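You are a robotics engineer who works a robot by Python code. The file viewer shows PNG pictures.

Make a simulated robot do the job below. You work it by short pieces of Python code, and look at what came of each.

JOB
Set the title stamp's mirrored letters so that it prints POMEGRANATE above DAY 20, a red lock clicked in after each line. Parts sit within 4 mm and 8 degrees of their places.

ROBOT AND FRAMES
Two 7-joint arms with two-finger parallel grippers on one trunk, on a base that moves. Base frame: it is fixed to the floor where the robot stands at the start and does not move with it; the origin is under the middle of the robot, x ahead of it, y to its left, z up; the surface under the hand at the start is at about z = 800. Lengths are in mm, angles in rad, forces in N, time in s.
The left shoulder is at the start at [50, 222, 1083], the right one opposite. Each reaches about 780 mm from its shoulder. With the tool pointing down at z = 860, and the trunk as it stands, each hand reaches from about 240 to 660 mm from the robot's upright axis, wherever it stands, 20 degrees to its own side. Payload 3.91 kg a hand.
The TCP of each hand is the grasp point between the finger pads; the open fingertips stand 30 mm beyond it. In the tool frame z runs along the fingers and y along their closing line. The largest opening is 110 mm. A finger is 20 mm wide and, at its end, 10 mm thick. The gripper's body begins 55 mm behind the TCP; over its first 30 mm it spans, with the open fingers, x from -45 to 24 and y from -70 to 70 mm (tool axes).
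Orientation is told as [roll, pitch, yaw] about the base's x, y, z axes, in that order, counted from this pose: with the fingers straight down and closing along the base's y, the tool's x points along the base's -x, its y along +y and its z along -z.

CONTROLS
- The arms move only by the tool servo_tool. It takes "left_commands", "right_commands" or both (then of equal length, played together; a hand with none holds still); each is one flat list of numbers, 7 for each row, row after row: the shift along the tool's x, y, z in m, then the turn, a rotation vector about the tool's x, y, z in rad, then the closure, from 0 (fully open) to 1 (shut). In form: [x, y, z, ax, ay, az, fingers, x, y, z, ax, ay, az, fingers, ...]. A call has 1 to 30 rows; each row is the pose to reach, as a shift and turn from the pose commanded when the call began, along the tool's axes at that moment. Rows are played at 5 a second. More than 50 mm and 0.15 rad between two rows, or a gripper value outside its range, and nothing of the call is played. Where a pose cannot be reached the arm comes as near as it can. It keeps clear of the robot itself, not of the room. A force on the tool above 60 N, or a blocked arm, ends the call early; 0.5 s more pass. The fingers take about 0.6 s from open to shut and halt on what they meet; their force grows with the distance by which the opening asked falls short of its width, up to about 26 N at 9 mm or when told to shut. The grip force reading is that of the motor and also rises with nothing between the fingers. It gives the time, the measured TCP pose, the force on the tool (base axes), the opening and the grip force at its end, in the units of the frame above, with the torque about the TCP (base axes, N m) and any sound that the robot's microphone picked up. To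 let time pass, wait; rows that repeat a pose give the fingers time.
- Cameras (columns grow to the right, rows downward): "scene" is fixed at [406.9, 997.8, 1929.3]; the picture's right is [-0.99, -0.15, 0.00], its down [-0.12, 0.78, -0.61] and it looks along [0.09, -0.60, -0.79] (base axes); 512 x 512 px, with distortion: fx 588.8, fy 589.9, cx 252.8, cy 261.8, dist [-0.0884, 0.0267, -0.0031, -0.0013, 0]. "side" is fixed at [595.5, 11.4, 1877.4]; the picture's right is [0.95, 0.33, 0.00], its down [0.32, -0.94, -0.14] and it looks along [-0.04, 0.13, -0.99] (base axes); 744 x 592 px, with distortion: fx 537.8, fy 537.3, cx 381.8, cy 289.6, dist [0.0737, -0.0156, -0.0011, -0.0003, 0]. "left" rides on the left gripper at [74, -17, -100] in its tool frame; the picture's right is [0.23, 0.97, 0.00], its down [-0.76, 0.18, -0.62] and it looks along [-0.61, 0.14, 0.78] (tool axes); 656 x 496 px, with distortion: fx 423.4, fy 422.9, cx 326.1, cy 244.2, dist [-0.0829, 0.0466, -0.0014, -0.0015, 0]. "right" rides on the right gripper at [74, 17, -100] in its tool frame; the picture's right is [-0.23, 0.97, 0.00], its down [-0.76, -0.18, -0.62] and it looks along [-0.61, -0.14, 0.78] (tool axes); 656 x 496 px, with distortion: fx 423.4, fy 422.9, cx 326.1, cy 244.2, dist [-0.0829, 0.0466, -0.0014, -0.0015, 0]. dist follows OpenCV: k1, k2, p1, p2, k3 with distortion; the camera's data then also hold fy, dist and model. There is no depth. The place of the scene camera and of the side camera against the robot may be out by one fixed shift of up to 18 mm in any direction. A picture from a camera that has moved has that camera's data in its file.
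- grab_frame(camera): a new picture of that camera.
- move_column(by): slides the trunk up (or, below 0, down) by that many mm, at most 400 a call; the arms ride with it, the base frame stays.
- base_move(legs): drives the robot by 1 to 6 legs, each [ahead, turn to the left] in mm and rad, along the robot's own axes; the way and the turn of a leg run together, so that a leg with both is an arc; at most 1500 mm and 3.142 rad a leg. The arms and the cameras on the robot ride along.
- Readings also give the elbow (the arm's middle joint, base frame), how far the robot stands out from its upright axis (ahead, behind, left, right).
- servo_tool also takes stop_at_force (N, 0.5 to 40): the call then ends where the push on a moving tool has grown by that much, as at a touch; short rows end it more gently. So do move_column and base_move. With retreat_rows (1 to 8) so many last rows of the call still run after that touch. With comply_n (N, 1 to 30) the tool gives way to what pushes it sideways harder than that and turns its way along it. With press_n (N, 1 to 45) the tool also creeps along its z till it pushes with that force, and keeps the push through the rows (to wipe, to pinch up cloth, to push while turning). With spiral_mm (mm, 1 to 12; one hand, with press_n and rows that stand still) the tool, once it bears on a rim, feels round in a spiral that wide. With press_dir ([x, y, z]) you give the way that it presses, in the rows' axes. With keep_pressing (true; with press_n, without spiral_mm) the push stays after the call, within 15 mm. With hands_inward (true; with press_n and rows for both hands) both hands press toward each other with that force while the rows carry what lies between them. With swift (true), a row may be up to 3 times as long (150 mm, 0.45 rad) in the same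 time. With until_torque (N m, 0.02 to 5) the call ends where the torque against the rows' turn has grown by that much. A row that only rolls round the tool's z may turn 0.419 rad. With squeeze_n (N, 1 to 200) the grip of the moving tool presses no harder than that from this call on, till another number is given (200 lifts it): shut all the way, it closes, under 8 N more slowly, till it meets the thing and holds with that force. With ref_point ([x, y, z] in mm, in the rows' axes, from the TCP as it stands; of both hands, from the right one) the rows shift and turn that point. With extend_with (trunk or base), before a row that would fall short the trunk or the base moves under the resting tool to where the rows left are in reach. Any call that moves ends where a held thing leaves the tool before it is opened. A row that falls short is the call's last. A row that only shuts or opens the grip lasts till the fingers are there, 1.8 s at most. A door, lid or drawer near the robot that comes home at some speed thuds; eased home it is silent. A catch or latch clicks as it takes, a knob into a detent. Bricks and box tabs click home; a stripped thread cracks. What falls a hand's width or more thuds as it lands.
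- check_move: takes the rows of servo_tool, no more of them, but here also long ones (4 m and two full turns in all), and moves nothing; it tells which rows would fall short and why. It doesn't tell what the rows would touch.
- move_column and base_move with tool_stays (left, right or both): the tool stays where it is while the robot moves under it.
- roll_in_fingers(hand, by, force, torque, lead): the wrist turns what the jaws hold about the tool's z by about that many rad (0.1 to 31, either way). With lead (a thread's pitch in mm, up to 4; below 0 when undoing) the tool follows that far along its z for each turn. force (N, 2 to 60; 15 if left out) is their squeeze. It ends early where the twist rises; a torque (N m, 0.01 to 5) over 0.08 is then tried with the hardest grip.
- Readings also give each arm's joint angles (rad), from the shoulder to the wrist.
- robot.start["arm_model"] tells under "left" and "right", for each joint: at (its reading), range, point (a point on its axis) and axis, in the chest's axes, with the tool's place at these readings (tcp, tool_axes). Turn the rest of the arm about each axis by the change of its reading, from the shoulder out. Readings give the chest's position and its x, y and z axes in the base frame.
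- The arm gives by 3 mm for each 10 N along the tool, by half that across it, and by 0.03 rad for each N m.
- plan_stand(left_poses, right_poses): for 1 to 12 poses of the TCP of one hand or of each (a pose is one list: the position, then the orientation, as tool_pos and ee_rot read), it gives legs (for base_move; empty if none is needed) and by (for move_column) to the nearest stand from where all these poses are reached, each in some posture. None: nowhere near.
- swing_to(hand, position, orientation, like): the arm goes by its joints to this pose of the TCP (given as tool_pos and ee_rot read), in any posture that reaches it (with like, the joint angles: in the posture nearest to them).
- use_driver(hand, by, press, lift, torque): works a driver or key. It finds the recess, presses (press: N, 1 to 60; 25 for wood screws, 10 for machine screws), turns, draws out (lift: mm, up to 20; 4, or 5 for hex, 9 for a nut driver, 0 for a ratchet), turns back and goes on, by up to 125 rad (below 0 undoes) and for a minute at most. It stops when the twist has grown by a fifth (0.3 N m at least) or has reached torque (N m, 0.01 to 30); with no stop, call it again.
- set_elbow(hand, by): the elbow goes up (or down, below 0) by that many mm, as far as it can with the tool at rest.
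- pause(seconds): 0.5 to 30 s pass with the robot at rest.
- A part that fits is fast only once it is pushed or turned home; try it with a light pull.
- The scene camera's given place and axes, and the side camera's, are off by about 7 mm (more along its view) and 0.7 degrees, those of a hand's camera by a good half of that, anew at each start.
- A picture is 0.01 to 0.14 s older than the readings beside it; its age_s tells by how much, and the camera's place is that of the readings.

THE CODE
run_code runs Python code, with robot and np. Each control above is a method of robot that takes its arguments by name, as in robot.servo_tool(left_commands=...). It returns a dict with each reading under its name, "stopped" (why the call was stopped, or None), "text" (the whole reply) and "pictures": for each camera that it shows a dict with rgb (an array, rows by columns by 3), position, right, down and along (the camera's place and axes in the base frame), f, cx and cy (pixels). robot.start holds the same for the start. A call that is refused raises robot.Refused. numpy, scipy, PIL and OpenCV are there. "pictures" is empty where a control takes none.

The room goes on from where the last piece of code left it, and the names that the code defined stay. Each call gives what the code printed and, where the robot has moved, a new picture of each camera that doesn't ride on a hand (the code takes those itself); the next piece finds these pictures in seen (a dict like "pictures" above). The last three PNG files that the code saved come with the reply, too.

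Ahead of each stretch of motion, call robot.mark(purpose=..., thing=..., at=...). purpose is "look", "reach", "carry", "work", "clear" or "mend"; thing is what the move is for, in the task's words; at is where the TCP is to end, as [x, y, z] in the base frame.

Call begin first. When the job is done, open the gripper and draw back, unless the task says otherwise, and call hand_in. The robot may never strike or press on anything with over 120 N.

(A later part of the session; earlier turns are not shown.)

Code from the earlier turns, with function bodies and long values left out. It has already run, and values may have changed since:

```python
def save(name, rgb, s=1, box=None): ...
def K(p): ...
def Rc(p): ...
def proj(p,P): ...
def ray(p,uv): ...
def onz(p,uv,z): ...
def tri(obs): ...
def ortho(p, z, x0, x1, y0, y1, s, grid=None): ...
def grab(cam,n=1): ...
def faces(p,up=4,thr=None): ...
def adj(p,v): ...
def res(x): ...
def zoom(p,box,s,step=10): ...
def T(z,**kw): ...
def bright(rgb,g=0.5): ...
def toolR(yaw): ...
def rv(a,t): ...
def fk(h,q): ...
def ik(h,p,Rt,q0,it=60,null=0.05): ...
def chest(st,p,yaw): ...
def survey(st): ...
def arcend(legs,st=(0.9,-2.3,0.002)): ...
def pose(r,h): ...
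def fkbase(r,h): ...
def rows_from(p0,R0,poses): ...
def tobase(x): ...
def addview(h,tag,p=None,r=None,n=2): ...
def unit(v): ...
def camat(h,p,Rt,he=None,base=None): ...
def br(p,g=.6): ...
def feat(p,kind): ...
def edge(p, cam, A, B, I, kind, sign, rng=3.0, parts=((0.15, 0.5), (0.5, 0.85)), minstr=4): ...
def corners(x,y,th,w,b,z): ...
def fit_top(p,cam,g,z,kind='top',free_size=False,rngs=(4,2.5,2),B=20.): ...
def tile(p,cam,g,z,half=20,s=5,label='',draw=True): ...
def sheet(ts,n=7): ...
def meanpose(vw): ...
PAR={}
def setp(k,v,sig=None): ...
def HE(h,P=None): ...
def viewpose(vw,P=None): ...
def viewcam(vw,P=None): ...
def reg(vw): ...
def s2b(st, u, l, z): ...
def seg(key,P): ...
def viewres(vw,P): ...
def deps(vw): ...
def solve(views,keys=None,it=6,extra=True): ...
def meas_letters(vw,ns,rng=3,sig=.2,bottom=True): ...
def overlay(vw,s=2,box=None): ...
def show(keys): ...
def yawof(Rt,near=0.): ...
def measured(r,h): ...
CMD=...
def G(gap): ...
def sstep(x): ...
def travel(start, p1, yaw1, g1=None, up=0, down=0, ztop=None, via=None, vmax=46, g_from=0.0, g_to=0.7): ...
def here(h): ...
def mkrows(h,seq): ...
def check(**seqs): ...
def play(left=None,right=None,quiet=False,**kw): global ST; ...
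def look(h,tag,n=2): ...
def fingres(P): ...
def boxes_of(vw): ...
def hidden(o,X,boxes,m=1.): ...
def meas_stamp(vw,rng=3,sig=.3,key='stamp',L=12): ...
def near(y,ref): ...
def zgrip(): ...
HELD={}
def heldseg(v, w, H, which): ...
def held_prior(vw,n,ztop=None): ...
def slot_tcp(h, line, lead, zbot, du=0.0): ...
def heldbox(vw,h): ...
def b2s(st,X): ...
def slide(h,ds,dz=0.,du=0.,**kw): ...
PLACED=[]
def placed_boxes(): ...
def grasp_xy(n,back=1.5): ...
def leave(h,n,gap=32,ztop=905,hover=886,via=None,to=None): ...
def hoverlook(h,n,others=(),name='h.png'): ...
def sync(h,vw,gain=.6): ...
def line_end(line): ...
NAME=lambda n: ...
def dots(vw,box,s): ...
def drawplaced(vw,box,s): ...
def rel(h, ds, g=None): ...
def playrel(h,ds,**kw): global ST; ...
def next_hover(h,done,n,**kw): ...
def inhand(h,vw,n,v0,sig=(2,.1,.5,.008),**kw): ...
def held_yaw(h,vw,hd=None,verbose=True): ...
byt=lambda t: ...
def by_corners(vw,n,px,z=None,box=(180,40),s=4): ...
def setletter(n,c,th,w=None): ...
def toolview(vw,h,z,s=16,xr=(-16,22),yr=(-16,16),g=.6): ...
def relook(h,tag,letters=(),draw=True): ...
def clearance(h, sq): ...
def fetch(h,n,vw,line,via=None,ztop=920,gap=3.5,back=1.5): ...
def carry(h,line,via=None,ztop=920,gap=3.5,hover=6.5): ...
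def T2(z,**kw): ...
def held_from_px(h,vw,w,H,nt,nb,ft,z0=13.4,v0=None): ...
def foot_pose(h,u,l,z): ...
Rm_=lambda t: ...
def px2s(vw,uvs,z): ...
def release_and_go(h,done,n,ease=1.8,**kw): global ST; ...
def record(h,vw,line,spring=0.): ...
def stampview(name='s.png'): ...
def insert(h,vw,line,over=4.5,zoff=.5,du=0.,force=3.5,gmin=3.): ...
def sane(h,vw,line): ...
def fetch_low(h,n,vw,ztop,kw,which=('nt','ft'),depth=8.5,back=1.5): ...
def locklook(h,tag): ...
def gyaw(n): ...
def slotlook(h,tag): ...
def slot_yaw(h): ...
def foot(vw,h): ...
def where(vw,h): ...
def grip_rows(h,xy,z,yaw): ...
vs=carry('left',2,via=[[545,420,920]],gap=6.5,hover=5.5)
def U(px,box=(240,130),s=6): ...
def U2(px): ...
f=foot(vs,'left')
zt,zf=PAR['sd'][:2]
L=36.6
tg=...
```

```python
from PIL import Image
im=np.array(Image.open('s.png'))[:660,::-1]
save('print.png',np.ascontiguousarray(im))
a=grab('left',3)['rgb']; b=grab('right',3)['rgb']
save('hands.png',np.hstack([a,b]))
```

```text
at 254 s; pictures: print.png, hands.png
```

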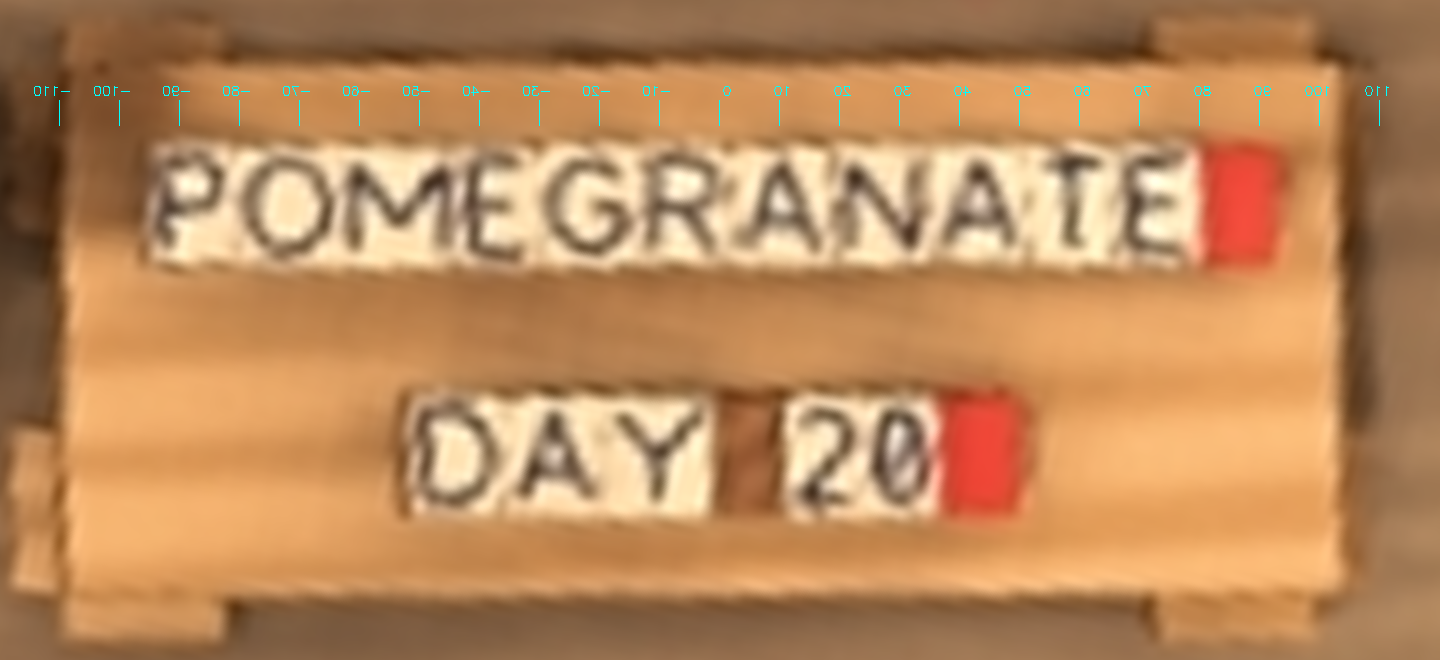

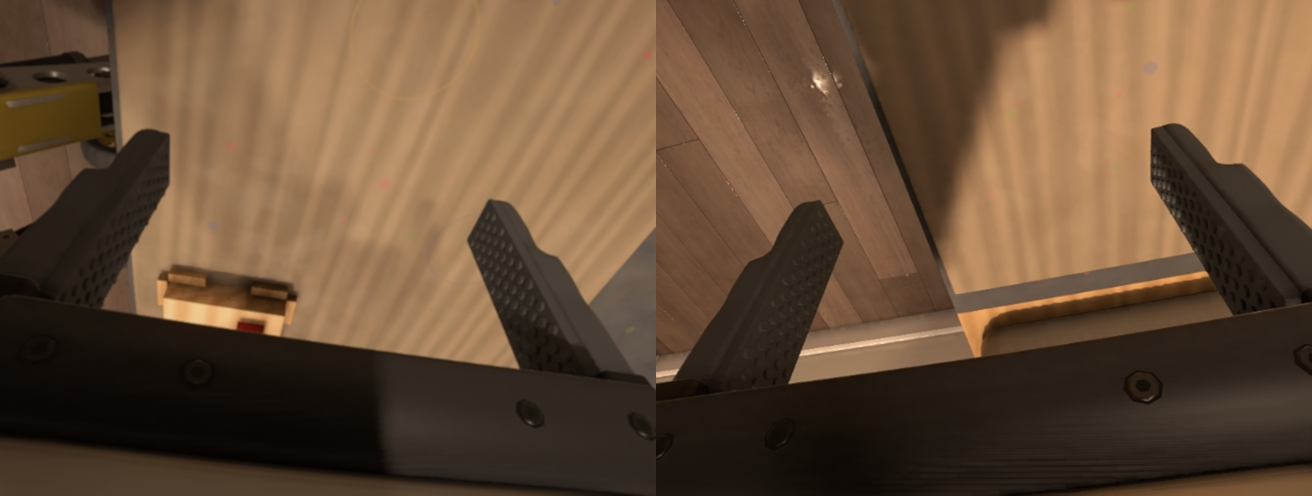

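Request:
hand_in()

```text
Handed in.
```

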